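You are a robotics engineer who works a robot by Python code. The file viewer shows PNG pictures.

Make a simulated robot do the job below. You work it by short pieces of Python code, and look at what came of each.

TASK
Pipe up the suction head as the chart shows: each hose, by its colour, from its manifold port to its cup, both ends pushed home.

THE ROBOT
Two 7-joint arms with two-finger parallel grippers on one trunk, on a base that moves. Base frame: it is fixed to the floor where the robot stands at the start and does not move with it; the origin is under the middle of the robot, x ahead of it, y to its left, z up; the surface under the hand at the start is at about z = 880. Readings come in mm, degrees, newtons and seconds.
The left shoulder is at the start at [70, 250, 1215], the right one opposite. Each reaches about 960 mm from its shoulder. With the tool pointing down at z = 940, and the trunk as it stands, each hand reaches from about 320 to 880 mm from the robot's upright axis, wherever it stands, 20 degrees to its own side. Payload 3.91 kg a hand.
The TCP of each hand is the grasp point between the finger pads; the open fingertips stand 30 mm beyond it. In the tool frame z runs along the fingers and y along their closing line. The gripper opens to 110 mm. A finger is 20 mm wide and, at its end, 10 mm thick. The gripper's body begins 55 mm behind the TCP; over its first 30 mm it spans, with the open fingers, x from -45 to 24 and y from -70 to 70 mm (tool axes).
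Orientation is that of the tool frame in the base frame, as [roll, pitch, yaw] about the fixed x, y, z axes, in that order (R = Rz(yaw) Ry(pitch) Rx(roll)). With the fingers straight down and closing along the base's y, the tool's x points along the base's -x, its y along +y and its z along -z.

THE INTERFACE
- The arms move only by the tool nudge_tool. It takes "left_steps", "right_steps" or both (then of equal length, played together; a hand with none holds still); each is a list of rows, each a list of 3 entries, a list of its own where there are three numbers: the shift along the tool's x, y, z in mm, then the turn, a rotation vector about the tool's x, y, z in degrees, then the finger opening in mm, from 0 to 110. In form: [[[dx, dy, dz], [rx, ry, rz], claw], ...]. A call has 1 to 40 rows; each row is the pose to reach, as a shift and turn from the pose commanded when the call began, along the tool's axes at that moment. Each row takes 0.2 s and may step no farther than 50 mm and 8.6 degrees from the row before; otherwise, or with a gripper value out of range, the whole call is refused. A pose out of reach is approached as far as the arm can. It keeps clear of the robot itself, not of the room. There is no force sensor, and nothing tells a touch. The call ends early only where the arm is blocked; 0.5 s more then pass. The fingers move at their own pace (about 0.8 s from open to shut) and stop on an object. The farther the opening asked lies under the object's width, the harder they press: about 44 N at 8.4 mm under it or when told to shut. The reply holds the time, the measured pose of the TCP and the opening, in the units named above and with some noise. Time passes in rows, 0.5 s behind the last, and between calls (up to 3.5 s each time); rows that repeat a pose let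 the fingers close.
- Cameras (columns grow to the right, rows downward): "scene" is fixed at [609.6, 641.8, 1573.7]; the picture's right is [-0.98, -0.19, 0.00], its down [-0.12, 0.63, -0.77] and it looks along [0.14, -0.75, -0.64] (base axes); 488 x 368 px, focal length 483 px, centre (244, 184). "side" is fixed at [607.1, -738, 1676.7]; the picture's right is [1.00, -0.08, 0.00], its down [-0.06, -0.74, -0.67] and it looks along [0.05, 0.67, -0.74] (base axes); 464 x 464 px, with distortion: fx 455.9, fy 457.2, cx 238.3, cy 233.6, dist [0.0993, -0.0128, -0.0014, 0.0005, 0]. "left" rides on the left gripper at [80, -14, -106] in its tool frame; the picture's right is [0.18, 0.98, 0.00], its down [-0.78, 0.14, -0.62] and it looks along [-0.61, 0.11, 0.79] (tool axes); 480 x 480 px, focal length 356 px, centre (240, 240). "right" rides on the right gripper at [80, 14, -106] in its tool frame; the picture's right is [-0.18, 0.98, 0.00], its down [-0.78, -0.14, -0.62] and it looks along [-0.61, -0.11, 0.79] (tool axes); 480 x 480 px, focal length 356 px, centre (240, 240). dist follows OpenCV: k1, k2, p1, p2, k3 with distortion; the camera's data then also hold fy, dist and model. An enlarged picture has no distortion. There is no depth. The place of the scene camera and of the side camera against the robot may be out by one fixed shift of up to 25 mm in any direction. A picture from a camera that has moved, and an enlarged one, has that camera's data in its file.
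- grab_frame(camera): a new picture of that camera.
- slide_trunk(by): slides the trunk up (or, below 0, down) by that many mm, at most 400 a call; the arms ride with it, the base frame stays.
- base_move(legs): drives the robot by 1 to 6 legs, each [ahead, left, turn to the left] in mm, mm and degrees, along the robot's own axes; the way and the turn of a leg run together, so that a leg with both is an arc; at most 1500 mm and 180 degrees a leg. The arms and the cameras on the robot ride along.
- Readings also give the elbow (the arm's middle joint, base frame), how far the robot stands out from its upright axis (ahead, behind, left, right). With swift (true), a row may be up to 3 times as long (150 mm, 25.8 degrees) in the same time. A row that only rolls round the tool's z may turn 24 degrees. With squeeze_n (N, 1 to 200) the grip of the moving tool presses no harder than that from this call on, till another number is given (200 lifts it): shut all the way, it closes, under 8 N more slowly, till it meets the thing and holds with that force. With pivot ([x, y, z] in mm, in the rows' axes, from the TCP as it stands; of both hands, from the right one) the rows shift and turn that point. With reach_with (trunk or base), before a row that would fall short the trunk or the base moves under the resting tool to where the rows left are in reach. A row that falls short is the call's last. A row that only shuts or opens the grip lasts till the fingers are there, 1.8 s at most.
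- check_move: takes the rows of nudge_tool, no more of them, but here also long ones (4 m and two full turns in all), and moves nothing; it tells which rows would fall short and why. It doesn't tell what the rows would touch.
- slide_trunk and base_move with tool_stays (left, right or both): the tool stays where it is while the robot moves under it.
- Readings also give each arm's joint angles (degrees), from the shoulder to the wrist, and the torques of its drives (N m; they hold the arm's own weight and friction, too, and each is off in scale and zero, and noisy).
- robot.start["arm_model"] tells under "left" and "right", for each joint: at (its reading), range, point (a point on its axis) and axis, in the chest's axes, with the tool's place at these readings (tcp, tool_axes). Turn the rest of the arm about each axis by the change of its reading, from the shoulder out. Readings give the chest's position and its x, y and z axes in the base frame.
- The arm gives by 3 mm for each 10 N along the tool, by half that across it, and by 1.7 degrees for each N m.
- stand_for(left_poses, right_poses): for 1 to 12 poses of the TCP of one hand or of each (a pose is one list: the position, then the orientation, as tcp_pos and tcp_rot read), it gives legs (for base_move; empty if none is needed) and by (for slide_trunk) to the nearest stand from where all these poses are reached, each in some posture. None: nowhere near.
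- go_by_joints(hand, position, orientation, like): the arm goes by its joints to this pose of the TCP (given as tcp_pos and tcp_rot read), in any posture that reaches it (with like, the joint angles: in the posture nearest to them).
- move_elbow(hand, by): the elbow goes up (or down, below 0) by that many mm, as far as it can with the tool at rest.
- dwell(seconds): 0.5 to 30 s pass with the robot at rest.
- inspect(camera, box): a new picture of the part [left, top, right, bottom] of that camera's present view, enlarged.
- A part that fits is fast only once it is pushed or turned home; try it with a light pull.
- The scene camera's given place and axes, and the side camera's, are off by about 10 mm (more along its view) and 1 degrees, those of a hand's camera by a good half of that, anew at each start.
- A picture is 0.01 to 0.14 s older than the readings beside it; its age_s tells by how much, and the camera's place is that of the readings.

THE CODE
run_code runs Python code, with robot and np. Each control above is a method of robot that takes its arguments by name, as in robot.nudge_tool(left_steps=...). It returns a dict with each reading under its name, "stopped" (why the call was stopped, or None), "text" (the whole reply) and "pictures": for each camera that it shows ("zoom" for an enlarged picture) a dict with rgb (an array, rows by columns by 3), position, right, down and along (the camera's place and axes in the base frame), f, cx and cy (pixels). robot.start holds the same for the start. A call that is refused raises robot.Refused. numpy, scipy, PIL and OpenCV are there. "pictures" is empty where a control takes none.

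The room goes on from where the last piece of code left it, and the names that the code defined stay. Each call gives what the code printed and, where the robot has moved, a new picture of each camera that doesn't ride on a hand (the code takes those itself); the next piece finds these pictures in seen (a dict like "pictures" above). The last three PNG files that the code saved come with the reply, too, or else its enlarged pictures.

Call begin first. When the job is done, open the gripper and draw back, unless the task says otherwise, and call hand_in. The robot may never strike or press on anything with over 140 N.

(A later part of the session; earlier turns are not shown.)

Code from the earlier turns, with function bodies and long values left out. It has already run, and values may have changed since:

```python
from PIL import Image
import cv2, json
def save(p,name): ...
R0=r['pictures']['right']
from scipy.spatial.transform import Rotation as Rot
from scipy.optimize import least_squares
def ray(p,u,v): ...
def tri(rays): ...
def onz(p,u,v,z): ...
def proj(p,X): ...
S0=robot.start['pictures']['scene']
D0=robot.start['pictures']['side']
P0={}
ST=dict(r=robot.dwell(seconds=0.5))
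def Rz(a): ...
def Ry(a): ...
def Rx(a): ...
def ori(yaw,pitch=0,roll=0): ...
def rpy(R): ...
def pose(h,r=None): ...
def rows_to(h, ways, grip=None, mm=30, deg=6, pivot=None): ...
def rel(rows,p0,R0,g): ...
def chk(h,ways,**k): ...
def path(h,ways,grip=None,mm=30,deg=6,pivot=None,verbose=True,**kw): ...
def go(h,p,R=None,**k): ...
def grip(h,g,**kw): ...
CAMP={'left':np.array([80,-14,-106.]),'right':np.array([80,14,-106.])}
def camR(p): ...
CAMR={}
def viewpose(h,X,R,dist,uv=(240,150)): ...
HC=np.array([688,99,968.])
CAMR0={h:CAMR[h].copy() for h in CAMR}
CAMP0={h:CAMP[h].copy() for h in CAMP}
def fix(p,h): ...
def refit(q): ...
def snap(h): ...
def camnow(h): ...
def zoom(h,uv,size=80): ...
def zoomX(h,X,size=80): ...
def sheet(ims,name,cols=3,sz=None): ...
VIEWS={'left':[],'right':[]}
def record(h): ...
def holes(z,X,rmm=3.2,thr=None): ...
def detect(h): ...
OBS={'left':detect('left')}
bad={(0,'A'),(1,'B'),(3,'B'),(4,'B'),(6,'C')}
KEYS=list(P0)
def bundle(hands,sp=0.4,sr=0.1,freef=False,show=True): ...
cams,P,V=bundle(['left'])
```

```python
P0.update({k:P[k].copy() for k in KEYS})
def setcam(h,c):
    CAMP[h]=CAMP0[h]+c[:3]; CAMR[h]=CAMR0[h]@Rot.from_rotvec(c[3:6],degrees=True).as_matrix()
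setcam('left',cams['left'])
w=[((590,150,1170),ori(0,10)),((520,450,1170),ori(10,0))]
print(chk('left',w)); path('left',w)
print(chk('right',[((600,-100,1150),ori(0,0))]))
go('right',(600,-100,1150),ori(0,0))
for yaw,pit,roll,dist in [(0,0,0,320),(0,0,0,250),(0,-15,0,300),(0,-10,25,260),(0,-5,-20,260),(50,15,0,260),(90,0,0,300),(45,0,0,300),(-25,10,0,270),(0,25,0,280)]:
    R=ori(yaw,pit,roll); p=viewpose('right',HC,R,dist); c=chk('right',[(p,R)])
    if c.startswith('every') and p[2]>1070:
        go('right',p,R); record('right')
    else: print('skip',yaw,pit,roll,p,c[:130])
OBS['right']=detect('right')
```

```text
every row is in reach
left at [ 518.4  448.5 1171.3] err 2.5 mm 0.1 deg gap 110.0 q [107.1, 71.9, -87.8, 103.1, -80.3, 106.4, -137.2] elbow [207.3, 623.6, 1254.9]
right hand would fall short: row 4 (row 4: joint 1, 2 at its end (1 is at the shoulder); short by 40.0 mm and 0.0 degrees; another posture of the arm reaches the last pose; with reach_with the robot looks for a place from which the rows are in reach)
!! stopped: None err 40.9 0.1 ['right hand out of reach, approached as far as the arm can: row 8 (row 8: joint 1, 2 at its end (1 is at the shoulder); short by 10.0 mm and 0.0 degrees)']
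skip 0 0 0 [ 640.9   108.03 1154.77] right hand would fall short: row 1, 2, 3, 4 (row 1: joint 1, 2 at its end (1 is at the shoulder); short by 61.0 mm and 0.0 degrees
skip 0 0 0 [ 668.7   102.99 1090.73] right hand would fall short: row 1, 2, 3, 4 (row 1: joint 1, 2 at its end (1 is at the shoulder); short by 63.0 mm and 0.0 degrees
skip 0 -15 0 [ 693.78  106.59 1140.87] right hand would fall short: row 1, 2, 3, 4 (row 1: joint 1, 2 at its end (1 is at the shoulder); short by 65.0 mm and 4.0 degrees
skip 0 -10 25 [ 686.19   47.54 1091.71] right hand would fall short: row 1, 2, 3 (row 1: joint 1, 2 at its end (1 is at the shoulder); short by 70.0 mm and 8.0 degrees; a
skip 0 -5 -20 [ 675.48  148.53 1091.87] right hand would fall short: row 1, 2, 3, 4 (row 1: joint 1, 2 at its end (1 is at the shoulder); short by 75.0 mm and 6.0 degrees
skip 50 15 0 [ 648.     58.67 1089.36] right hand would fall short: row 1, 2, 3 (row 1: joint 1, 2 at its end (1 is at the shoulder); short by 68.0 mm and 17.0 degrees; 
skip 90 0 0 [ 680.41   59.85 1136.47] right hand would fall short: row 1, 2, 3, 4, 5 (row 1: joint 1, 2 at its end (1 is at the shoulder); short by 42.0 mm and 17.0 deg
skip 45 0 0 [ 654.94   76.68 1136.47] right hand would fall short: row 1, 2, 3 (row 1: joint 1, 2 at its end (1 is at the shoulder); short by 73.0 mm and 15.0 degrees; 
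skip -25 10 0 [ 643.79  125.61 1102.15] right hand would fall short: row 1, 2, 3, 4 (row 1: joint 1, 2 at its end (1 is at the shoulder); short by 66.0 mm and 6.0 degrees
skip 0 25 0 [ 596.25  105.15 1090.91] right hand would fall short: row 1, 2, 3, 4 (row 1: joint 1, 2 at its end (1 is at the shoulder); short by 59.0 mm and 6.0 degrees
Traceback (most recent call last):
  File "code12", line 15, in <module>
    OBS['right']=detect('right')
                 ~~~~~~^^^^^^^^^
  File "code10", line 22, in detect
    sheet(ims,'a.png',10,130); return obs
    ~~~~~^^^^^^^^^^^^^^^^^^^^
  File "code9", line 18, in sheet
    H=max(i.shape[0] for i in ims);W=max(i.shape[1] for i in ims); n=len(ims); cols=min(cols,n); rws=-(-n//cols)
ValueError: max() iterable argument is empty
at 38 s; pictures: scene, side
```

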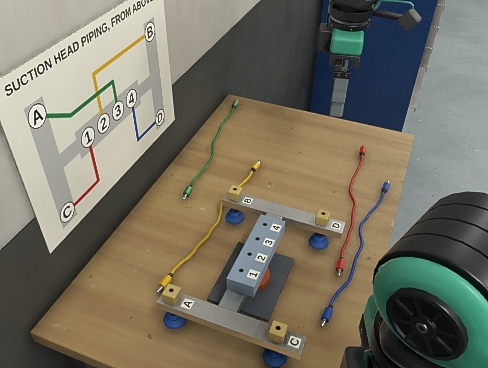

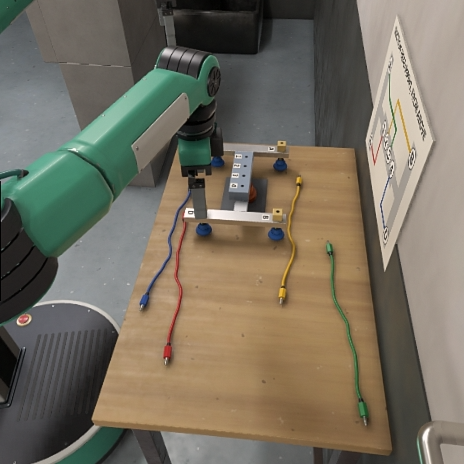

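```python
AM=robot.start['arm_model']
def rod(a,t):
    K=np.array([[0,-a[2],a[1]],[a[2],0,-a[0]],[-a[1],a[0],0]]); return np.eye(3)+np.sin(t)*K+(1-np.cos(t))*K@K
MD={h:dict(at=np.array(AM[h]['at']),rg=np.array(AM[h]['range']),pt=np.array(AM[h]['point']),ax=np.array([np.array(a)/np.linalg.norm(a) for a in AM[h]['axis']]),tcp=np.array(AM[h]['tcp']),Rt=Rot.from_matrix(np.array(AM[h]['tool_axes']).T).as_matrix()) for h in AM}
def chest(): r=ST['r']; return np.array(r['chest position']),np.array(r['chest axes']).T
def fk(h,q,ch=None,full=False):
    m=MD[h]; c,Rc=ch or chest(); R=Rc.copy(); t=c.copy(); pts=[];axs=[]
    for i in range(7):
        pts.append(t+R@m['pt'][i]); axs.append(R@m['ax'][i])
        Ri=rod(m['ax'][i],np.radians(q[i]-m['at'][i])); t=t+R@(m['pt'][i]-Ri@m['pt'][i]); R=R@Ri
    p=t+R@m['tcp']; Rt=R@m['Rt']
    return (p,Rt,np.array(pts),np.array(axs)) if full else (p,Rt)
def ik(h,p,R,q0,ch=None,it=80,center=0.0):
    m=MD[h]; q=np.array(q0,float); lo,hi=m['rg'][:,0]+2,m['rg'][:,1]-2
    for _ in range(it):
        pp,RR,pts,axs=fk(h,q,ch,True)
        e=np.r_[(np.array(p)-pp)/300,Rot.from_matrix(R@RR.T).as_rotvec()]
        if np.linalg.norm(e)<1e-4: return q
        J=np.vstack([np.cross(axs,pp-pts).T/300,axs.T])
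        for k in range(2):
            dq=J.T@np.linalg.solve(J@J.T+1e-4*np.eye(6),e)
            sat=((q<=lo)&(dq<0))|((q>=hi)&(dq>0))
            if not sat.any(): break
            J=J*(~sat)
        n=abs(dq).max(); dq=dq*min(1,0.4/n); q=np.clip(q+np.degrees(dq),lo,hi)
    return None
def qnow(h): return np.array(ST['r'][h+'_joint angles'])
def margin(h,q): rg=MD[h]['rg']; return float(np.minimum(q-rg[:,0],rg[:,1]-q).min())
rng=np.random.default_rng(0)
def allik(h,p,R,n=40,ch=None):
    rg=MD[h]['rg']; out=[]
    for _ in range(n):
        q=ik(h,p,R,rng.uniform(rg[:,0],rg[:,1]),ch)
        if q is not None: out.append(q)
    return sorted(out,key=lambda q:-margin(h,q))
for h in ['left','right']: print(fk(h,qnow(h))[0],pose(h)[0],qnow(h))
for q in allik('right',(560,-250,1170),ori(0,0),60)[:25]: print(q.round(0),round(margin('right',q)),fk('right',q,full=True)[2][3].round(0))
```

```text
[ 514.19  450.57 1171.22] [ 518.8  451.3 1170.6] [ 107.1   72.   -87.8  103.2  -80.3  106.4 -137.2]
[ 575.26 -135.31 1154.11] [ 579.8 -135.5 1151.5] [ -66.2  146.3   77.9   98.2  -70.4   88.6 -117.8]
[ 129.   45. -120.  103.  116.  -84.   49.] 27 [ 306. -518. 1388.]
[ 129.   45. -120.  103.  116.  -84.   49.] 27 [ 305. -517. 1391.]
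[ 131.   44. -123.  103.  -63.   82. -132.] 24 [ 303. -513. 1400.]
[ 138.   40. -133.  103.  -57.   77. -135.] 14 [ 292. -495. 1434.]
[ 105.   49.  -87.  103.  -77.  101. -125.] 14 [ 338. -537. 1282.]
[ 139.   39. -135.  103.  -56.   75. -136.] 12 [ 289. -489. 1444.]
[ 101.   49.  -82.  103.  101. -104.   56.] 11 [ 343. -535. 1267.]
[ 141.   37. -139.  103.  127.  -73.   42.] 8 [ 285. -479. 1457.]
[  95.   48.  -74.  103.   98. -108.   57.] 7 [ 351. -532. 1242.]
[ 143.   36. -141.  103.  -51.   72. -139.] 6 [ 283. -472. 1465.]
[  93.   47.  -72.  103.   97. -110.   57.] 5 [ 353. -530. 1234.]
[  91.   47.  -69.  103.   96. -111.   57.] 4 [ 356. -528. 1224.]
[-38. 143.  40. 103. 127. -72.  42.] 4 [ 284. -476. 1460.]
[  90.   46.  -67.  103.  -85.  112. -123.] 3 [ 358. -526. 1217.]
[  89.   46.  -66.  103.   95. -113.   57.] 2 [ 359. -526. 1216.]
[-37. 145.  38. 103. 129. -71.  41.] 2 [ 282. -469. 1468.]
[  89.   46.  -66.  103.   95. -113.   57.] 2 [ 359. -525. 1216.]
[  89.   46.  -66.  103.  -85.  113. -123.] 2 [ 359. -525. 1215.]
[-64. 132.  78. 103. 108. -94.  53.] 2 [ 324. -534. 1331.]
[-37. 145.  38. 103. 130. -71.  40.] 2 [ 281. -467. 1471.]
[ -37.  145.   38.  103.  -50.   71. -140.] 2 [ 281. -467. 1471.]
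at 38 s; pictures: none, as the robot has not moved
```

```python
go('right',(520,-330,1200),ori(0,0))
def byjoints(h,p,R,like=None):
    kw={} if like is None else dict(like=[float(x) for x in like])
    try:
        r=robot.go_by_joints(hand=h,position=[float(x) for x in p],orientation=rpy(R),**kw); ST['r']=r
        print(h,pose(h)[0],r['stopped'],r[h+'_joint angles'],r[h+'_elbow']); return True
    except robot.Refused as e: print('refused',e); return False
byjoints('right',(540,-300,1200),ori(0,0),[122,47,-108,103,-68,90,-128])
```

```text
right at [ 519.6 -330.9 1201.6] err 1.9 mm 0.2 deg gap 110.0 q [-44.0, 122.8, 59.4, 107.6, -65.3, 92.0, -135.7] elbow [235.6, -575.8, 1367.9]
right [ 540.1 -299.3 1200.5] None [122.2, 54.6, -104.0, 104.6, -69.2, 97.6, -130.9] [283.5, -563.0, 1335.1]
at 47 s; pictures: scene, side
```

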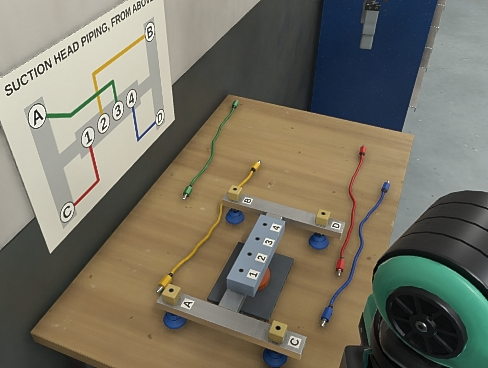

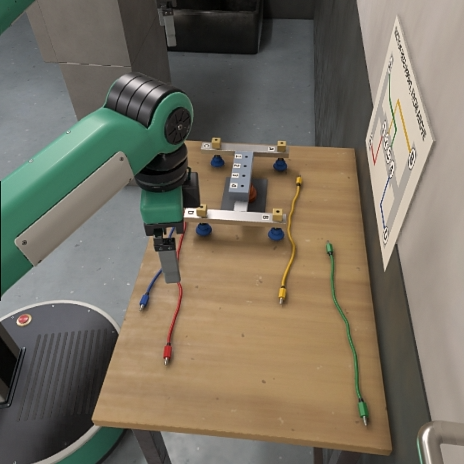

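```python
go('right',(600,-100,1160),ori(0,0))
for yaw,pit,roll,dist in [(0,0,0,320),(0,0,0,250),(0,-15,0,300),(0,-10,25,260),(0,0,-12,260),(40,15,0,260),(45,0,0,300),(-25,10,0,270),(-70,0,0,270),(0,25,0,280)]:
    R=ori(yaw,pit,roll); p=viewpose('right',HC,R,dist); c=chk('right',[(p,R)])
    if c.startswith('every') and p[2]>1070:
        go('right',p,R); record('right')
    else: print('skip',yaw,pit,roll,p,c[:130])
OBS['right']=detect('right')
```

```text
right at [ 599.5 -100.7 1160.1] err 0.9 mm 0.1 deg gap 110.0 q [114.4, 27.7, -102.9, 92.1, -68.7, 88.2, -118.3] elbow [406.7, -416.5, 1356.5]
right at [ 640.2  107.  1156.1] err 1.8 mm 0.1 deg gap 110.0 q [110.2, -2.5, -101.1, 61.6, -67.0, 89.4, -117.9] elbow [445.0, -210.4, 1342.6]
right at [ 671.3  101.8 1089.4] err 3.2 mm 0.2 deg gap 110.0 q [104.2, -3.6, -103.6, 57.5, -70.5, 85.7, -121.3] elbow [455.6, -204.9, 1302.7]
right at [ 692.1  107.3 1141.5] err 1.9 mm 0.3 deg gap 110.0 q [102.2, -17.1, -100.0, 22.0, -63.0, 106.9, -139.1] elbow [439.6, -112.9, 1285.7]
right at [ 684.4   49.7 1092.9] err 3.0 mm 0.4 deg gap 110.0 q [97.6, 11.3, -94.6, 63.1, -59.0, 77.0, -129.0] elbow [462.8, -310.6, 1260.9]
right at [ 666.2  133.3 1095.3] err 2.8 mm 0.3 deg gap 110.0 q [105.3, -15.2, -108.2, 44.2, -70.8, 95.7, -124.2] elbow [439.0, -128.2, 1300.7]
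right at [ 642.9   64.3 1089.3] err 2.3 mm 0.4 deg gap 110.0 q [106.2, 11.1, -102.6, 83.3, -81.1, 69.4, -148.5] elbow [449.9, -307.7, 1315.9]
right at [ 655.5   76.  1137.4] err 1.3 mm 0.4 deg gap 110.0 q [107.7, 1.2, -100.2, 63.5, -69.9, 89.5, -164.6] elbow [453.5, -242.2, 1326.5]
right at [ 644.2  124.9 1102.6] err 0.9 mm 0.2 deg gap 110.0 q [111.5, -6.2, -110.5, 65.9, -70.9, 79.6, -87.5] elbow [443.9, -186.2, 1349.2]
right at [ 681.5  127.8 1108.6] err 2.7 mm 0.4 deg gap 110.0 q [107.5, -10.1, -110.1, 47.8, -61.8, 85.4, -56.1] elbow [444.5, -162.5, 1323.4]
right at [ 596.7  104.4 1091.5] err 1.1 mm 0.4 deg gap 110.0 q [117.8, 0.7, -114.0, 91.3, -87.8, 65.5, -90.5] elbow [427.6, -237.1, 1392.0]
at 75 s; pictures: scene, side, a.png
```

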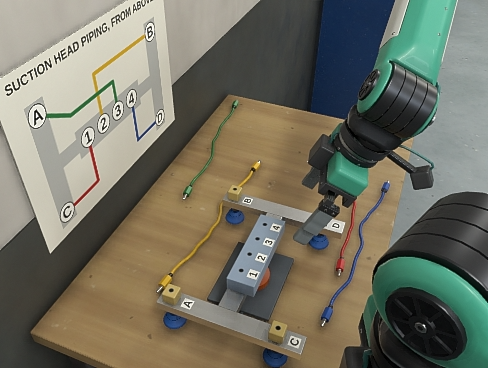

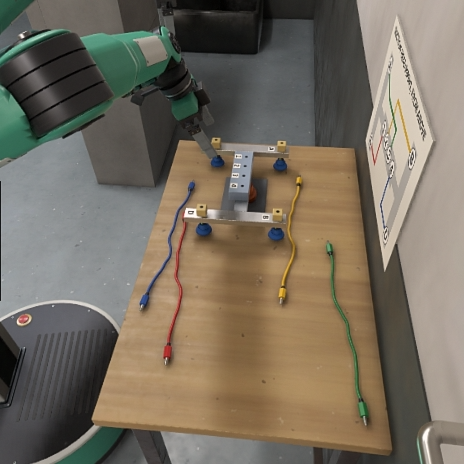

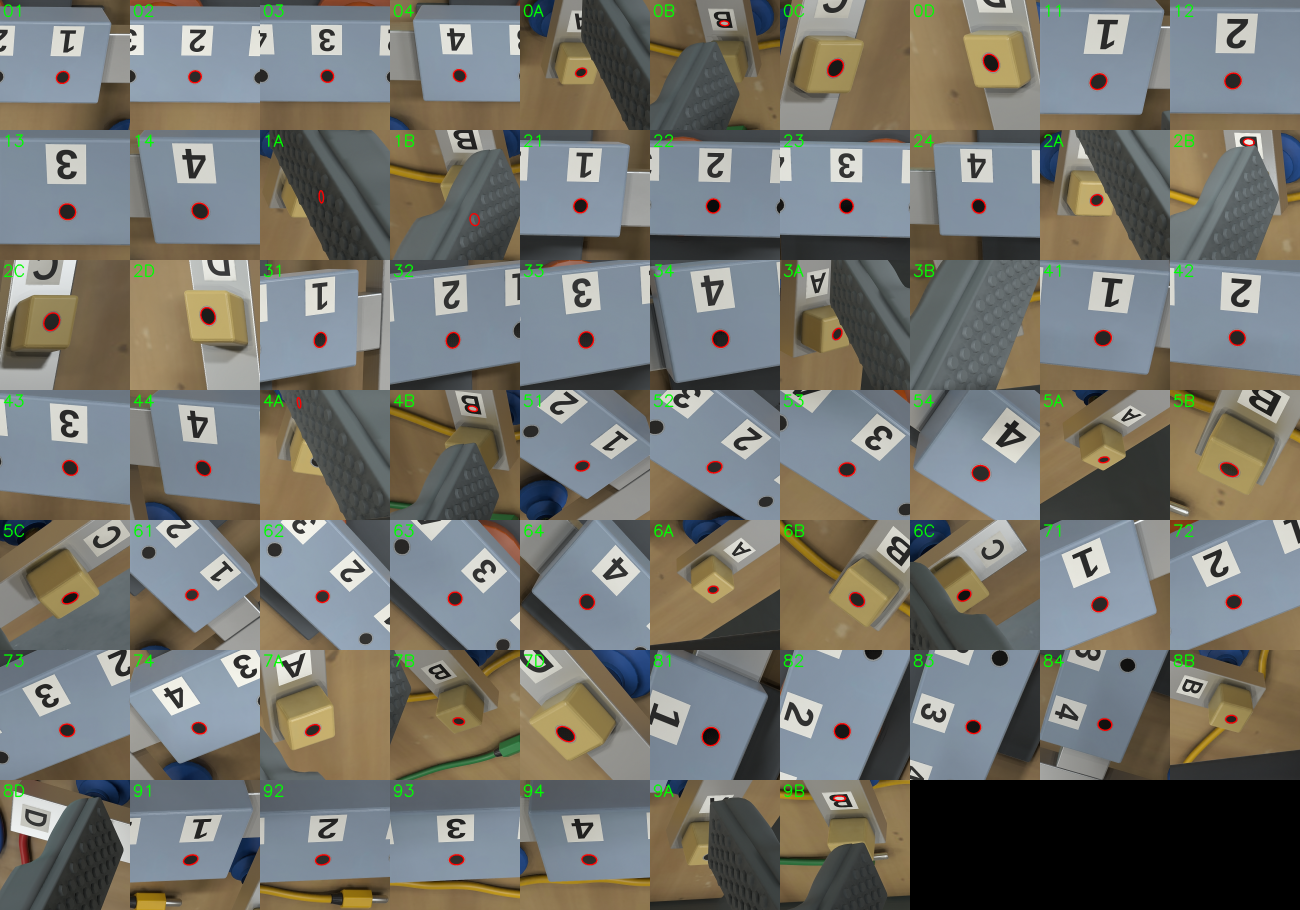

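```python
bad={(0,'B'),(1,'A'),(1,'B'),(2,'B'),(4,'A'),(4,'B'),(9,'B')}
OBS['right']=[o for o in OBS['right'] if (o[0],o[1]) not in bad]
cr,Pr,_=bundle(['right'])
cams,P,V=bundle(['left','right'])
print([round(np.linalg.norm(P[a]-P[b]),2) for a,b in ['12','23','34','AC','BD','AB','CD']])
```

```text
rms px 0.17102477114247544 max 0.764827594582755
right [ 7.81  1.08 -6.48  0.44  0.07 -0.19] f -0.0 sd [1.02 0.74 2.   0.11 0.16 0.19 0.  ]
1 [691.56 157.6  968.24]
2 [684.92 122.15 968.25]
3 [678.28  86.69 968.25]
4 [671.64  51.23 968.25]
A [788.43 211.85 962.2 ]
B [742.25 -34.38 962.18]
C [620.97 243.15 962.28]
D [574.86  -2.85 962.4 ]
('right', 0) [ 0.13 -0.56  0.14  0.09 -0.03  0.01]
('right', 1) [-0.49  0.19 -0.12 -0.02  0.06 -0.01]
('right', 2) [ 0.59 -0.01  0.35  0.03 -0.06 -0.04]
('right', 3) [-0.28 -0.02  0.07 -0.03  0.02 -0.01]
('right', 4) [ 0.19 -1.07  0.51  0.11 -0.03  0.04]
('right', 5) [ 0.23  0.06  0.19 -0.04 -0.04 -0.01]
('right', 6) [-0.2   0.9  -0.19 -0.05 -0.   -0.02]
('right', 7) [-0.81  0.28 -0.38  0.01  0.08  0.03]
('right', 8) [ 0.49 -0.21  0.04 -0.05 -0.03 -0.02]
('right', 9) [ 0.01  0.23 -0.73 -0.04  0.05  0.02]
rms px 0.22195787897229138 max 0.9192516491165748
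left [-0.61  1.87  0.96 -0.39  0.04  0.61] f 0.0 sd [0.58 0.46 1.12 0.07 0.11 0.12 0.  ]
right [ 7.97  1.44 -7.52  0.41 -0.01 -0.16] f -0.0 sd [0.64 0.51 1.14 0.08 0.11 0.12 0.  ]
1 [692.04 157.69 968.31]
2 [685.34 122.12 968.33]
3 [678.63  86.54 968.35]
4 [671.92  50.95 968.35]
A [789.32 211.97 962.27]
B [742.8  -35.19 962.26]
C [621.31 243.65 962.2 ]
D [574.7   -3.22 962.48]
('left', 0) [-0.32 -0.71 -0.18  0.1   0.11 -0.02]
('left', 1) [-0.29 -0.13  0.37 -0.02 -0.   -0.07]
('left', 2) [ 0.45  0.04 -0.36  0.08 -0.08 -0.09]
('left', 3) [-0.36 -0.2  -0.68  0.05 -0.03  0.1 ]
('left', 4) [-0.4  -0.1   0.13  0.02  0.06  0.  ]
('left', 5) [ 0.39  0.19  0.01 -0.08 -0.   -0.02]
('left', 6) [ 0.24  0.28 -0.27 -0.03 -0.02  0.03]
('left', 7) [-0.35  0.13  0.66 -0.02 -0.03  0.06]
('left', 8) [ 0.06  0.41  0.3  -0.1   0.    0.01]
('right', 0) [ 0.13 -0.53  0.22  0.09 -0.04  0.01]
('right', 1) [-0.4   0.14 -0.2  -0.01  0.05 -0.  ]
('right', 2) [ 0.63 -0.01  0.46  0.02 -0.06 -0.03]
('right', 3) [-0.25 -0.02  0.12 -0.04  0.   -0.01]
('right', 4) [ 0.27 -1.17  0.44  0.11 -0.04  0.05]
('right', 5) [ 0.34 -0.09  0.14  0.   -0.01 -0.01]
('right', 6) [-0.18  0.71 -0.06 -0.03  0.03 -0.01]
('right', 7) [-0.66  0.36 -0.51  0.    0.07  0.03]
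('right', 8) [ 0.75 -0.02  0.03 -0.1  -0.04 -0.04]
('right', 9) [ 0.08  0.23 -0.83 -0.03  0.04  0.01]
[np.float64(36.2), np.float64(36.2), np.float64(36.22), np.float64(170.97), np.float64(171.11), np.float64(251.5), np.float64(251.23)]
at 75 s; pictures: none, as the robot has not moved
```

```python
for h in cams: setcam(h,cams[h])
PORT={k:P[k].copy() for k in KEYS}; P0.update(PORT)
def settle(): ST['r']=robot.dwell(seconds=0.5)
X=onz(fix(R0|{}, 'right')|dict(zip(['position','right','down','along'],[np.array([468.8,-336.8,1164.0])+ori(0,0)@CAMP['right'],*(ori(0,0)@CAMR['right']).T])),270,99,887); print(X)
go('right',(540,-100,1120),ori(0,0))
PV=[]
for yaw,pit in [(0,-25),(0,30),(-60,5)]:
    R=ori(yaw,pit); p=viewpose('right',X,R,230,(240,170)); c=chk('right',[(p,R)]); print(p,c[:100])
    if c.startswith('every'):
        go('right',p,R); settle(); PV.append((snap('right'),zoomX('right',X,90)))
sheet([v[1] for v in PV]+[v[0] for v in PV],'a.png',3)
```

```text
[ 496.45 -310.41  887.  ]
right at [ 540.8  -97.5 1118.5] err 3.0 mm 0.1 deg gap 110.0 q [119.1, 29.8, -111.5, 105.4, -67.3, 78.0, -111.5] elbow [384.0, -432.9, 1377.1]
[ 523.87 -307.42  976.16] every row is in reach
right at [ 522.5 -309.4  977.8] err 2.9 mm 0.1 deg gap 110.0 q [106.9, 48.5, -122.8, 98.0, -63.8, 87.3, -139.0] elbow [339.9, -540.4, 1280.7]
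[ 439.15 -307.42  960.6 ] every row is in reach
right at [ 439.1 -307.3  959. ] err 1.6 mm 0.3 deg gap 110.0 q [103.7, 74.4, -123.9, 142.1, -135.5, 65.8, -100.5] elbow [192.2, -630.7, 1230.2]
[ 488.63 -290.87  977.92] every row is in reach
right at [ 488.8 -290.1  977.2] err 1.1 mm 0.3 deg gap 110.0 q [101.7, 59.3, -110.7, 121.8, -95.0, 80.6, -57.3] elbow [288.5, -583.1, 1245.1]
at 86 s; pictures: scene, side, a.png
```

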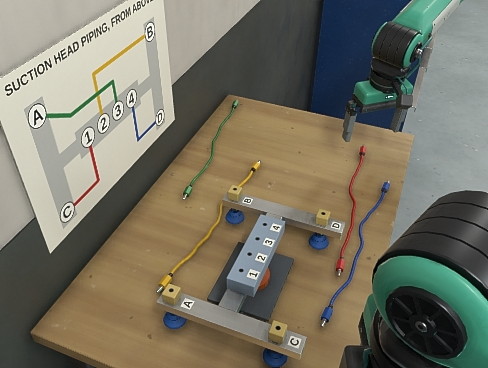

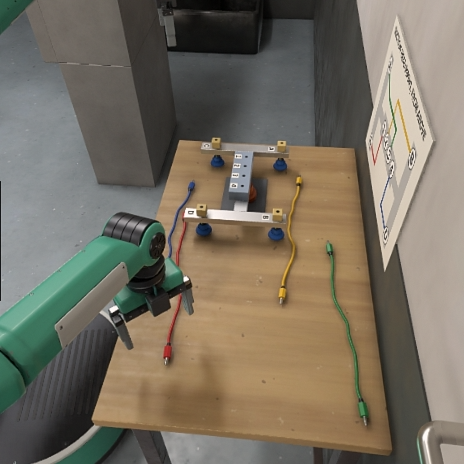

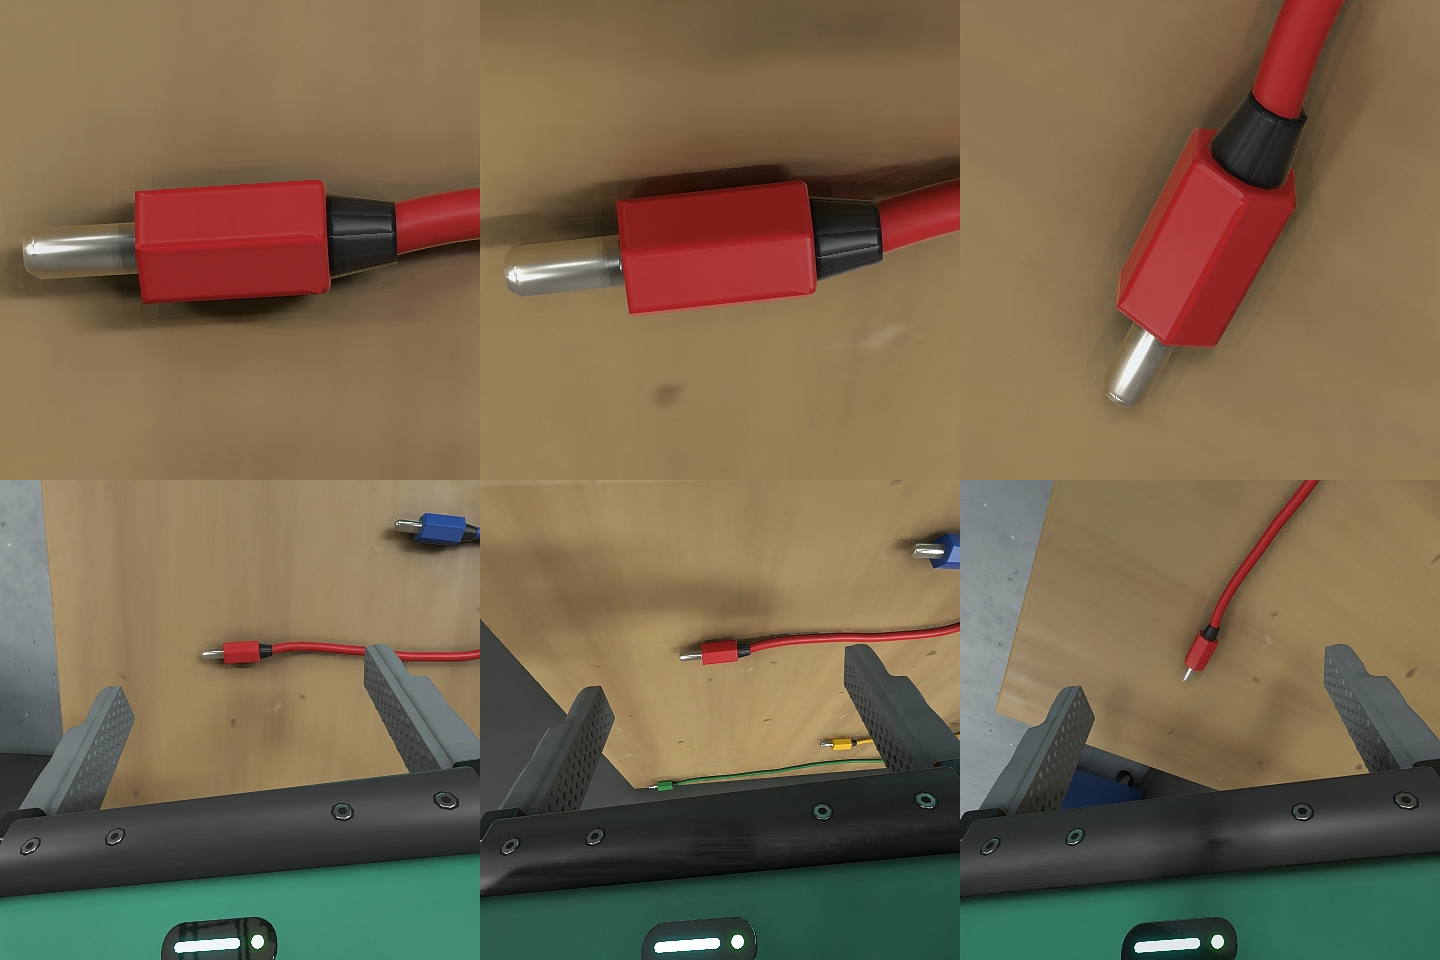

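```python
Z=[v[1] for v in PV]; F=[v[0] for v in PV]
tip=tri([ray(Z[0],23,252),ray(Z[1],25,277),ray(Z[2],159,397)]); print('tip',tip)
fr=tri([ray(Z[0],138,247),ray(Z[1],143,258)]); print('front',fr)
re=tri([ray(Z[0],327,237),ray(Z[1],332,238)]); print('rear',re)
bo=tri([ray(Z[0],397,228),ray(Z[1],401,229),ray(Z[2],320,105)]); print('boot',bo)
print('ridge',tri([ray(Z[0],139,247),ray(Z[1],148,312)]),tri([ray(Z[0],325,236),ray(Z[1],335,293)]))
print('stain',tri([ray(F[0],234,242),ray(Z[1],187,394)]),tri([ray(F[0],278,227),ray(Z[1],413,338)]))
print(np.linalg.norm(tip[0]-fr[0]),np.linalg.norm(re[0]-fr[0]),np.linalg.norm(re[0]-bo[0]), 'mm/px',230/Z[0]['f'])
go('right',(520,-280,1080),ori(0,0))
FZ={}
for g in [60,14]:
    grip('right',g); settle(); t,R=pose('right'); FZ[g]=(snap('right'),zoomX('right',t+R@np.array([0,0,20]),170 if g>20 else 110))
sheet([FZ[60][1],FZ[14][1],FZ[14][0]],'a.png',3)
```

```text
tip (array([ 494.21, -335.76,  888.09]), [0.9066187541764926, 0.5725509212085382, 1.1273537274876773])
front (array([ 495.31, -322.24,  888.11]), [0.4420240648236859, 0.4420240648236493])
rear (array([ 497.63, -299.84,  888.08]), [0.35731389034604344, 0.3573138903458381])
boot (array([ 498.56, -291.27,  887.49]), [0.8998565521509694, 0.2662594977726134, 0.8620381563203199])
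ridge (array([ 495.15, -321.67,  895.6 ]), [0.03598432757903165, 0.03598432757902991]) (array([ 497.25, -300.07,  895.8 ]), [0.13465068677901432, 0.13465068677903963])
stain (array([ 542.18, -324.48,  880.83]), [0.03479684154619658, 0.03479684154621655]) (array([ 536.09, -292.54,  881.06]), [0.8020718834649163, 0.8020718834649844])
13.569347501804746 22.51375682216328 8.638839737161632 mm/px 0.12101441650005262
right at [ 520.5 -279.9 1080.7] err 0.9 mm 0.4 deg gap 110.0 q [109.6, 57.0, -104.2, 114.2, -79.6, 87.8, -124.5] elbow [291.9, -573.9, 1282.8]
right gap 60.3 None
right gap 14.5 None
at 92 s; pictures: scene, side, a.png
```

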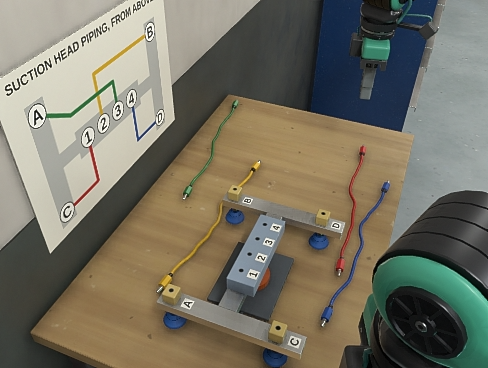

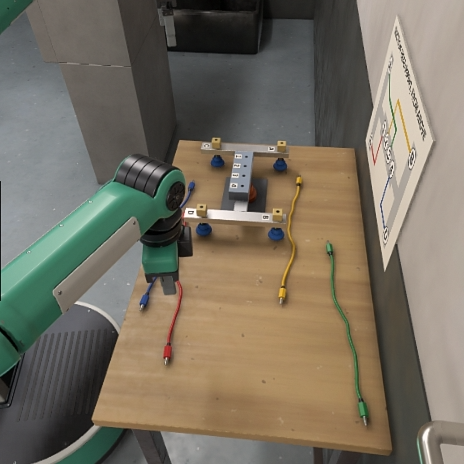

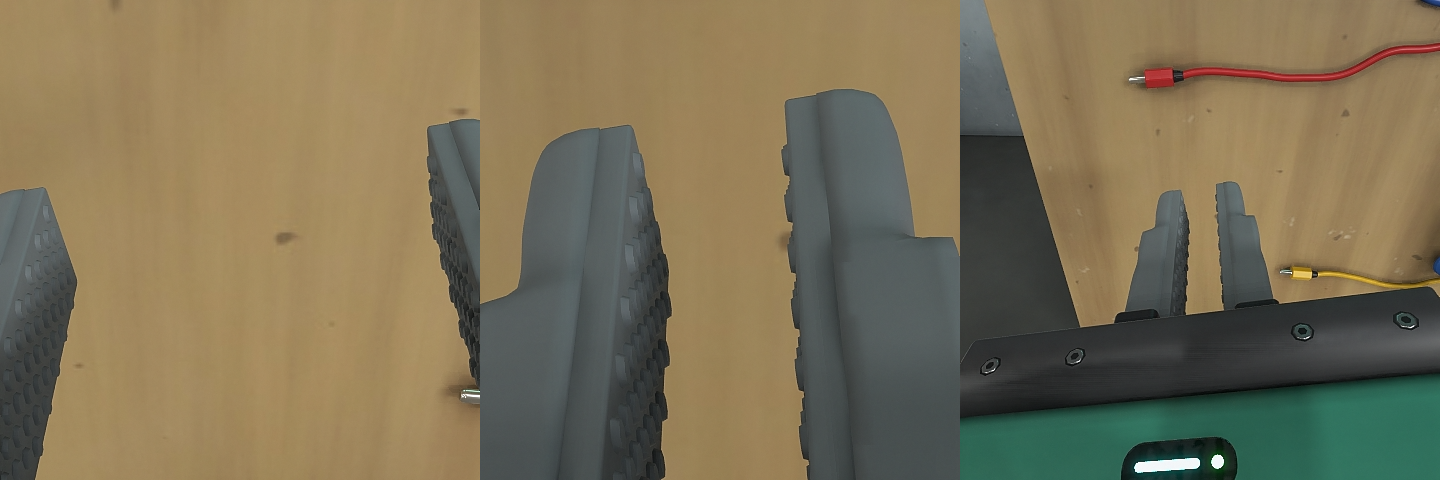

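```python
def toolray(z,u,v):
    o,d=ray(z,u,v); return z['R'].T@(o-z['tcp']),z['R'].T@d
def ontool(z,u,v,ax,val):
    o,d=toolray(z,u,v); return o+d*(val-o[ax])/d[ax]
for g,pp in [(60,[(46,188),(429,127),(77,283)]),(14,[(152,125),(306,100)])]:
    for uv in pp: print(g,uv,'z=30:',ontool(FZ[g][1],*uv,2,30),'x=10:',ontool(FZ[g][1],*uv,0,10))
# left fingers
FL={}
for g in [60,14]:
    grip('left',g); settle(); t,R=pose('left'); FL[g]=(snap('left'),zoomX('left',t+R@np.array([0,0,20]),190 if g>20 else 110))
sheet([FL[60][1],FL[14][1],FL[14][0]],'a.png',3)
```

```text
60 (46, 188) z=30: [  9.43 -30.93  30.  ] x=10: [ 10.   -30.6   28.96]
60 (429, 127) z=30: [ 9.49 31.92 30.  ] x=10: [10.   31.81 29.07]
60 (77, 283) z=30: [-10.23 -31.19  30.  ] x=10: [ 10.   -21.59   0.44]
14 (152, 125) z=30: [ 9.55 -7.8  30.  ] x=10: [10.   -7.66 29.18]
14 (306, 100) z=30: [ 9.62  8.57 30.  ] x=10: [10.   8.6 29.3]
left gap 60.5 None
left gap 14.0 None
at 94 s; pictures: scene, side, a.png
```

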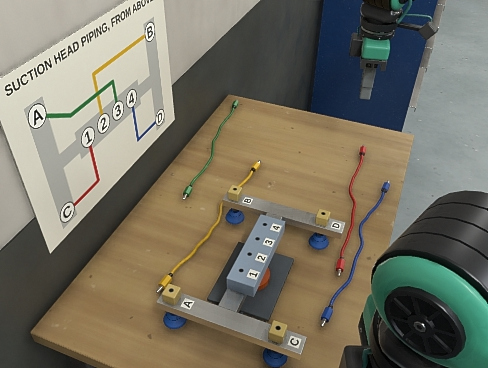

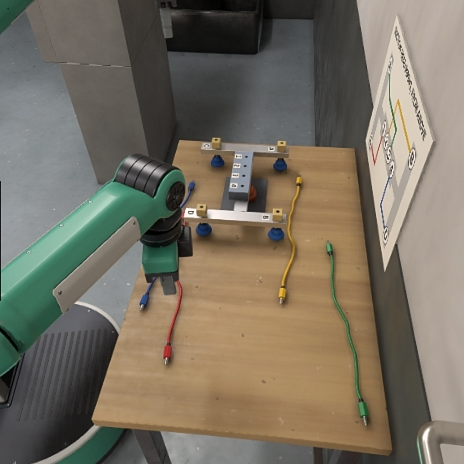

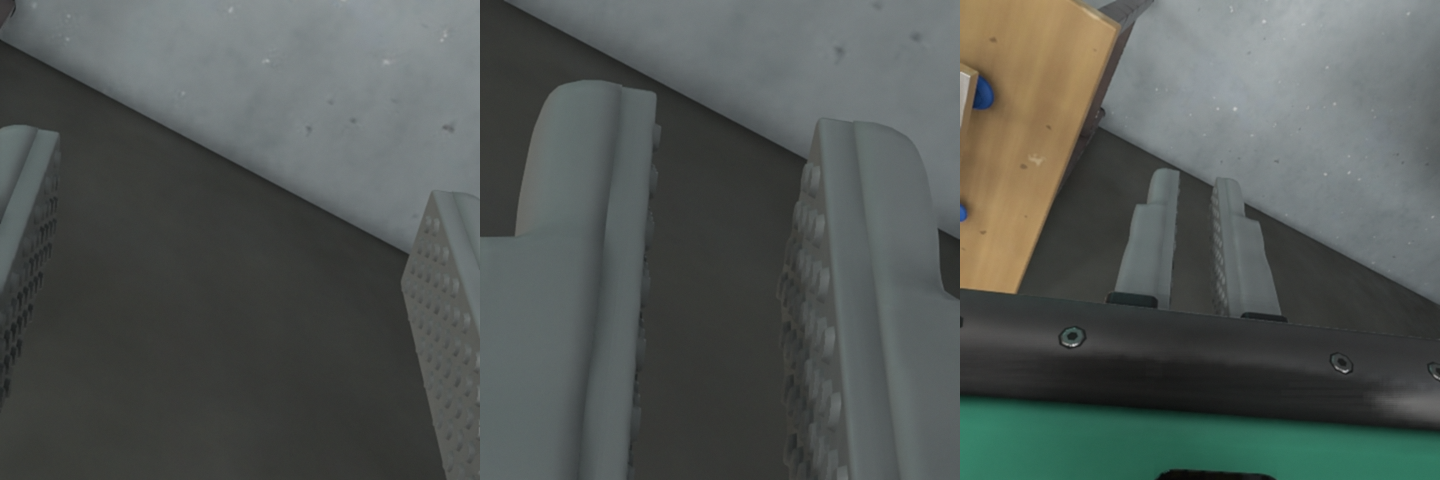

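```python
for g,pp in [(60,[(59,131),(432,190),(401,285)]),(14,[(177,92),(341,118)])]:
    for uv in pp: print(g,uv,'z=30:',ontool(FL[g][1],*uv,2,30),'x=10:',ontool(FL[g][1],*uv,0,10))
grip('right',110)
SV=[]
for p in [(560,-150,1200),(700,-230,1200),(660,30,1200)]:
    R=ori(0,-12); c=chk('right',[(p,R)]); print(c[:100])
    if c.startswith('every'): go('right',p,R); settle(); SV.append(snap('right'))
def ortho(pics,z=887,x0=380,x1=1040,y0=-560,y1=380,s=1.2):
    # top view: picture up = +x, left = +y
    xs=np.arange(x1,x0,-1/s); ys=np.arange(y1,y0,-1/s); Y,Xg=np.meshgrid(ys,xs); W=np.stack([Xg,Y,np.full_like(Xg,z)],-1)
    out=np.zeros(W.shape,np.uint8); best=np.full(Xg.shape,1e9)
    for p in pics:
        v=W-p['position']; d=v@p['along']; u=p['cx']+p['f']*(v@p['right'])/d; w=p['cy']+p['f']*(v@p['down'])/d
        ok=(d>0)&(u>0)&(u<479)&(w>0)&((w<160)|((w<290)&(u>135)&(u<350))); sc=np.linalg.norm(v[...,:2],axis=-1); ok&=sc<best
        im=cv2.remap(np.asarray(p['rgb']).astype(np.uint8),(u-.5).astype(np.float32),(w-.5).astype(np.float32),cv2.INTER_LINEAR); out[ok]=im[ok]; best[ok]=sc[ok]
    for x in range(int(np.ceil(x0/100))*100,int(x1),100): r=int((x1-x)*s); cv2.line(out,(0,r),(12,r),(255,255,0),1); cv2.putText(out,str(x),(14,r+4),0,0.4,(255,255,0))
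    for y in range(int(np.ceil(y0/100))*100,int(y1),100): c=int((y1-y)*s); cv2.line(out,(c,0),(c,12),(255,255,0),1); cv2.putText(out,str(y),(c-12,24),0,0.4,(255,255,0))
    return out
Image.fromarray(ortho(SV+[refit(VIEWS['left'][2][0])])).save('b.png'); sheet(SV,'a.png')
```

```text
60 (59, 131) z=30: [  9.61 -31.4   30.  ] x=10: [ 10.   -31.29  29.25]
60 (432, 190) z=30: [ 9.33 31.65 30.  ] x=10: [10.   31.24 28.72]
60 (401, 285) z=30: [-10.8   31.82  30.  ] x=10: [10.   21.68 -1.15]
14 (177, 92) z=30: [ 9.43 -7.67 30.  ] x=10: [10.  -7.7 28.9]
14 (341, 118) z=30: [ 9.35  8.4  30.  ] x=10: [10.    8.21 28.75]
right gap 110.0 None
every row is in reach
right at [ 560.4 -150.5 1200.9] err 1.1 mm 0.3 deg gap 110.0 q [114.3, 33.5, -97.8, 92.1, -59.3, 101.0, -120.6] elbow [385.0, -453.0, 1348.8]
every row is in reach
right at [ 699.5 -229.7 1200.1] err 0.6 mm 0.4 deg gap 110.0 q [109.9, 26.8, -100.0, 60.0, -67.6, 108.0, -145.3] elbow [414.0, -412.2, 1329.8]
every row is in reach
right at [ 658.6   27.9 1200.3] err 2.5 mm 0.3 deg gap 110.0 q [109.0, 3.0, -96.4, 54.6, -61.9, 103.6, -126.8] elbow [448.5, -251.8, 1339.9]
at 104 s; pictures: scene, side, b.png, a.png
```

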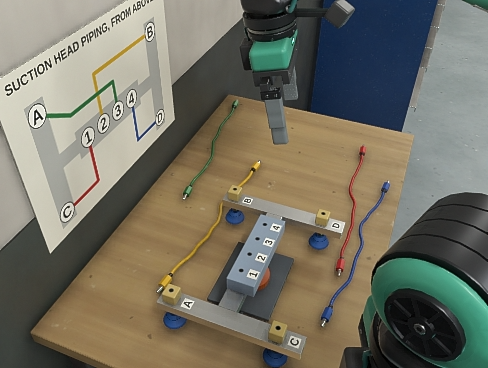

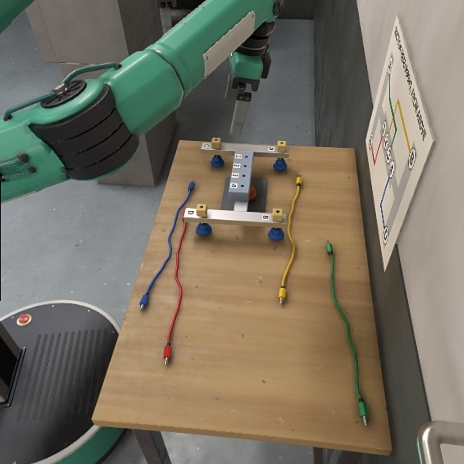

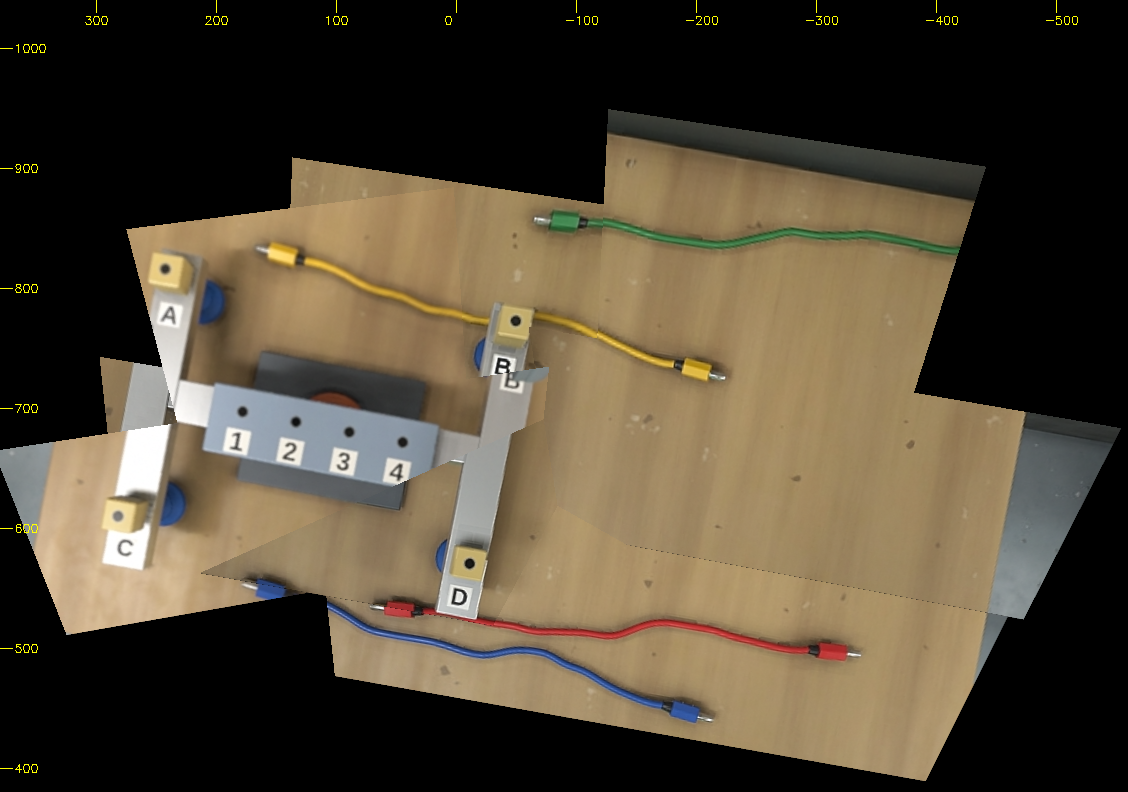

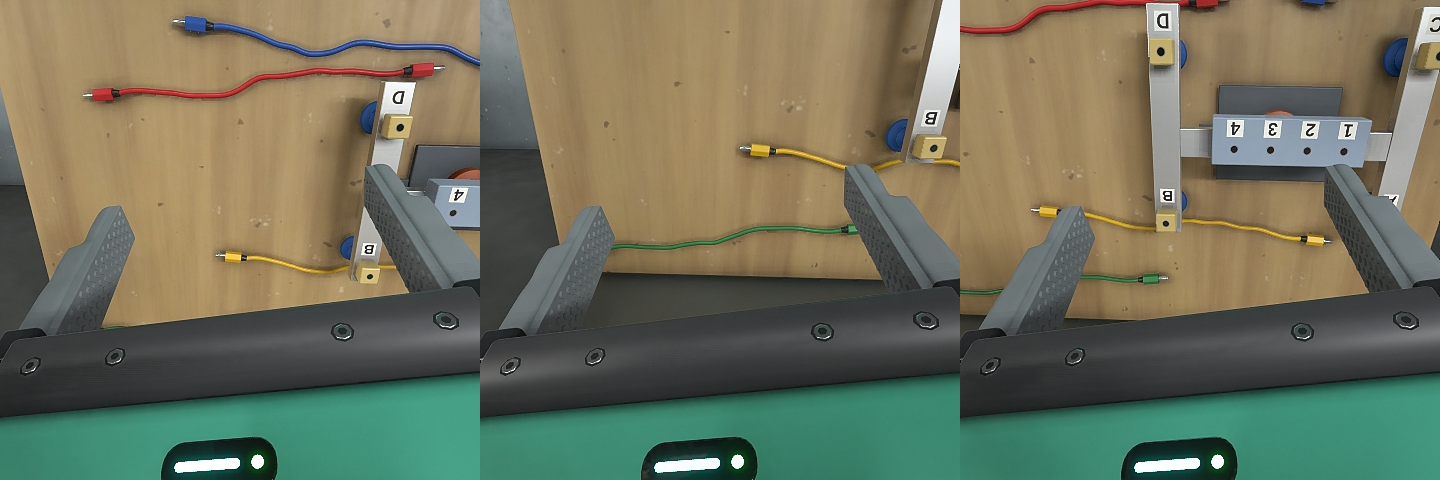

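```python
HO=np.mean([PORT[k] for k in '1234'],0); HV=PORT['1']-PORT['4']; HV[2]=0; HV/=np.linalg.norm(HV); HU=np.array([HV[1],-HV[0],0]); HYAW=np.degrees(np.arctan2(HU[1],HU[0])); print(HO,HYAW)
def uvz(X): X=np.array(X); return np.stack([(X-HO)@HU,(X-HO)@HV,X[...,2]],-1)
def xyz(u,v,z): p=HO+u*HU+v*HV; p[2]=z; return p
for a,b in [((50,252),(366,137)),((174,125),(385,270))]:
    X,e=tri([ray(S0,*a),ray(D0,*b)]); print('chart',X,uvz(X),e)
print({k:uvz(PORT[k]) for k in KEYS})
TH=40
def gpoint(th=TH):  # plug centre in tool frame, tip direction
    s,c=np.sin(np.radians(th)),np.cos(np.radians(th)); a=np.array([c,0,s]); dn=np.array([-s,0,c])
    return np.array([-10,0,30.])-6*dn+(20*c-11+2.5)*a,a
G,A_=gpoint(); print(G,A_)
def pickpose(X,tipyaw,th=TH,up=0):
    R=ori(tipyaw+180,-th); return np.array(X,float)+[0,0,up]-R@gpoint(th)[0],R
def inspose(k,yaw,up=0,th=TH):
    R=ori(yaw,90-th); return PORT[k]+[0,0,11+up]-R@gpoint(th)[0],R
tasks=[('right','Ypick',pickpose((733,-200,888),-103)),('right','Gpick',pickpose((830,-440,888),-93)),('right','Rpick',pickpose((496.5,-311,888),-95)),('right','Bpick',pickpose((446,-190,888),-100)),
('right','B',inspose('B',45)),('right','3',inspose('3',0)),('right','1',inspose('1',-10)),('right','D',inspose('D',50)),('left','2',inspose('2',-20)),('left','A',inspose('A',-55)),('left','C',inspose('C',-70)),('left','4',inspose('4',-10))]
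c0,Rc0=chest()
for dx,dy,dz in [(0,0,0),(0,0,150),(80,0,150),(80,50,50)]:
    print(dx,dy,dz)
    for h,n,(p,R) in tasks:
        s=[q for q in allik(h,p,R,24,(c0+[dx,dy,dz],Rc0)) if q[0]>30 and q[2]<0]
        f=[q for q in s if q[5]<0]; g=[q for q in s if q[5]>=0]
        print('  ',h,n,[(x[0].round(0).astype(int).tolist(),round(margin(h,x[0]))) for x in (f,g) if x])
```

```text
[681.98 104.33 968.33] -10.67530807988749
chart [1004.75  186.94  990.46] [301.87 140.97 990.46] [7.869275713890512, 7.869275713890932]
chart [ 929.94 -222.    981.84] [ 304.12 -274.74  981.84] [2.872859520289064, 2.8728595202890714]
{'1': array([  0.  ,  54.3 , 968.31]), '2': array([ -0.  ,  18.11, 968.33]), '3': array([ -0.  , -18.1 , 968.35]), '4': array([  0.  , -54.31, 968.35]), 'A': array([ 85.53, 125.67, 962.27]), 'B': array([  85.61, -125.84,  962.26]), 'C': array([-85.44, 125.67, 962.2 ]), 'D': array([ -85.5 , -125.56,  962.48])}
[-0.92  0.   29.79] [0.77 0.   0.64]
0 0 0
   right Ypick [([90, 1, -127, 42, 93, -97, -39], 18), ([81, 5, -99, 42, -114, 107, 139], 8)]
   right Gpick []
   right Rpick [([89, 40, -113, 111, 72, -107, -12], 8), ([86, 41, -109, 111, -110, 110, 167], 5)]
code13:26: RuntimeWarning: divide by zero encountered in scalar divide
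  n=abs(dq).max(); dq=dq*min(1,0.4/n); q=np.clip(q+np.degrees(dq),lo,hi)
   right Bpick [([92, 23, -117, 111, 88, -105, 9], 10)]
   right B [([74, 34, -81, 91, 63, -41, 17], 53), ([37, -3, -11, 91, -151, 83, 155], 13)]
   right 3 [([92, 6, -106, 93, 40, -77, 101], 29), ([73, 7, -84, 93, -156, 88, -97], 8)]
   right 1 [([64, -9, -72, 75, 9, -96, 78], 14), ([106, -16, -125, 75, -116, 69, -66], 7)]
   right D [([81, 40, -95, 120, 44, -43, 47], 24), ([66, 40, -78, 120, -134, 52, -145], 24)]
   left 2 [([35, 21, -30, 111, 23, -80, 20], 33), ([76, 43, -86, 111, -144, 57, -119], 20)]
   left A [([58, 38, -49, 75, 87, -59, -35], 56), ([109, 34, -142, 75, 6, 26, 96], 5)]
   left C [([49, 59, -50, 100, 104, -58, -45], 44), ([61, 63, -66, 100, -69, 51, 133], 39)]
   left 4 [([84, 30, -97, 110, 32, -70, 83], 34), ([101, 26, -118, 110, -144, 60, -81], 20)]
0 0 150
   right Ypick []
   right Gpick []
   right Rpick [([79, 32, -124, 97, 66, -92, -9], 23), ([66, 37, -104, 97, -126, 103, 165], 7)]
   right Bpick [([64, 23, -105, 97, 63, -109, 2], 6)]
   right B [([53, 28, -69, 81, 54, -36, 5], 51), ([76, 29, -106, 81, -127, 18, -146], 26)]
   right 3 [([62, 6, -90, 83, 12, -77, 88], 29), ([78, 3, -112, 83, -154, 72, -75], 10)]
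   right 1 [([52, -11, -75, 64, -2, -83, 82], 12), ([75, -11, -109, 64, -149, 77, -74], 12)]
   right D [([63, 38, -96, 109, 26, -35, 49], 35), ([64, 37, -98, 109, -155, 34, -130], 9)]
   left 2 [([40, 35, -60, 101, 19, -54, 44], 43), ([64, 40, -93, 101, -162, 47, -110], 2)]
   left A [([44, 29, -37, 64, 80, -56, -51], 52), ([40, 22, -22, 64, -111, 64, 126], 45)]
   left C [([42, 55, -59, 90, 107, -46, -60], 54), ([57, 58, -81, 90, -60, 38, 114], 54)]
   left 4 [([72, 27, -104, 100, 16, -62, 91], 43), ([100, 9, -144, 100, -160, 51, -49], 3)]
80 0 150
   right Ypick [([38, -11, -13, 52, -36, -110, -67], 5)]
   right Gpick [([52, 9, -19, 31, -19, -86, -81], 29)]
   right Rpick [([82, 32, -132, 110, 66, -90, 4], 15), ([55, 42, -97, 110, -133, 111, 170], 2)]
   right Bpick [([67, 23, -115, 108, 68, -106, 16], 9), ([67, 23, -114, 109, -112, 106, -164], 8)]
   right B [([38, 30, -56, 97, 41, -46, 8], 47), ([40, 31, -59, 97, -139, 45, -169], 3)]
   right 3 [([74, 5, -110, 96, 21, -83, 109], 28)]
   right 1 [([77, -11, -114, 78, 33, -85, 116], 12), ([71, -9, -106, 78, -156, 89, -70], 8)]
   right D [([33, 38, -68, 121, 23, -50, 28], 23)]
   left 2 [([36, 41, -64, 114, 12, -58, 53], 30)]
   left A [([97, 37, -144, 83, -142, -15, -125], 3), ([71, 49, -99, 83, -62, 22, 133], 39)]
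   left C [([73, 66, -107, 104, -50, 24, 108], 40)]
   left 4 [([34, 27, -64, 112, 0, -75, 60], 32)]
80 50 50
   right Ypick [([86, 17, -117, 68, 81, -98, -24], 17)]
   right Gpick [([75, 30, -95, 46, 52, -88, -64], 27), ([86, 27, -126, 46, -103, 78, 121], 21)]
   right Rpick [([84, 50, -118, 121, 63, -104, -7], 11)]
   right Bpick [([97, 22, -135, 122, 86, -89, 19], 12), ([94, 24, -131, 122, -96, 93, -161], 11)]
   right B [([94, 41, -118, 106, 42, -22, 54], 29), ([74, 45, -92, 106, -128, 34, -149], 23)]
   right 3 [([98, 7, -121, 109, 38, -78, 120], 26), ([71, 15, -92, 109, -160, 93, -86], 4)]
   right 1 [([85, -1, -106, 94, 37, -92, 113], 22), ([70, 1, -90, 94, -160, 100, -82], 4)]
   right D [([38, 46, -59, 131, 37, -57, 26], 13), ([89, 47, -117, 131, -160, 38, -109], 4)]
   left 2 [([93, 35, -117, 120, 23, -58, 95], 24), ([110, 23, -138, 120, -161, 51, -62], 3)]
   left A [([42, 37, -39, 92, 72, -59, -25], 52), ([83, 48, -102, 92, -78, 25, 157], 15)]
   left C [([60, 67, -77, 115, 101, -37, -38], 29), ([60, 67, -78, 115, -79, 37, 142], 29)]
   left 4 [([59, 24, -80, 116, 15, -86, 75], 28), ([78, 24, -100, 116, -157, 81, -87], 7)]
at 104 s; pictures: none, as the robot has not moved
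```

```python
go('right',(520,-280,1220),ori(0,10))
ok=byjoints('right',(520,-280,1220),ori(60,10),[115,50,-105,105,100,-85,0])
print(ok)
ok=byjoints('left',(520,420,1220),ori(-20,20),[100,65,-90,105,90,-80,20])
r=robot.base_move(legs=[[80,40,0]]); ST['r']=r; print(r['stopped'],r['robot x, y, heading'])
r=robot.slide_trunk(by=50); ST['r']=r; print(r['text'])
```

```text
right at [ 519.9 -279.2 1223.1] err 3.2 mm 0.3 deg gap 110.0 q [121.0, 57.1, -96.3, 112.8, -75.0, 95.9, -123.9] elbow [268.9, -574.2, 1329.1]
right [ 519.  -281.1 1219.7] None [119.2, 59.1, -95.5, 109.8, 112.2, -93.0, -7.5] [262.5, -583.9, 1317.7]
True
left [ 520.5  419.7 1220. ] None [105.4, 76.5, -78.1, 111.3, 97.8, -94.3, 16.7] [176.0, 632.3, 1249.6]
None [83.2, 39.1, -0.2]
t: 121.2
left_tcp_pos: [599.6, 459.9, 1270.2]
left_tcp_rot: [-179.9, 19.9, 159.9]
left_finger_gap: 14.0
left_joint angles: [104.6, 76.5, -77.4, 111.4, 97.6, -94.4, 16.7]
left_joint torques: [13.17, -3.1, 10.38, -3.24, -0.13, 0.29, -0.1]
left_elbow: [257.6, 674.8, 1297.4]
right_tcp_pos: [600.2, -239.3, 1270.1]
right_tcp_rot: [-179.9, 10.1, -119.9]
right_finger_gap: 110.0
right_joint angles: [117.7, 59.3, -94.5, 110.1, 111.4, -93.0, -7.3]
right_joint torques: [17.51, -4.53, 8.18, -3.33, 0.1, 0.2, -0.26]
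right_elbow: [345.5, -542.0, 1365.7]
trunk travel left (down, up): [-700.0, 240.0]
robot x, y, heading: [83.1, 39.0, -0.2]
stands out: [586.0, 290.0, 709.0, 658.0]
chest position: [83.6, 40.0, 1266.5]
chest axes: [[1.0, 0.0001, -0.003], [-0.0001, 1.0, -0.0003], [0.003, 0.0003, 1.0]]
at 121 s; pictures: scene, side
```

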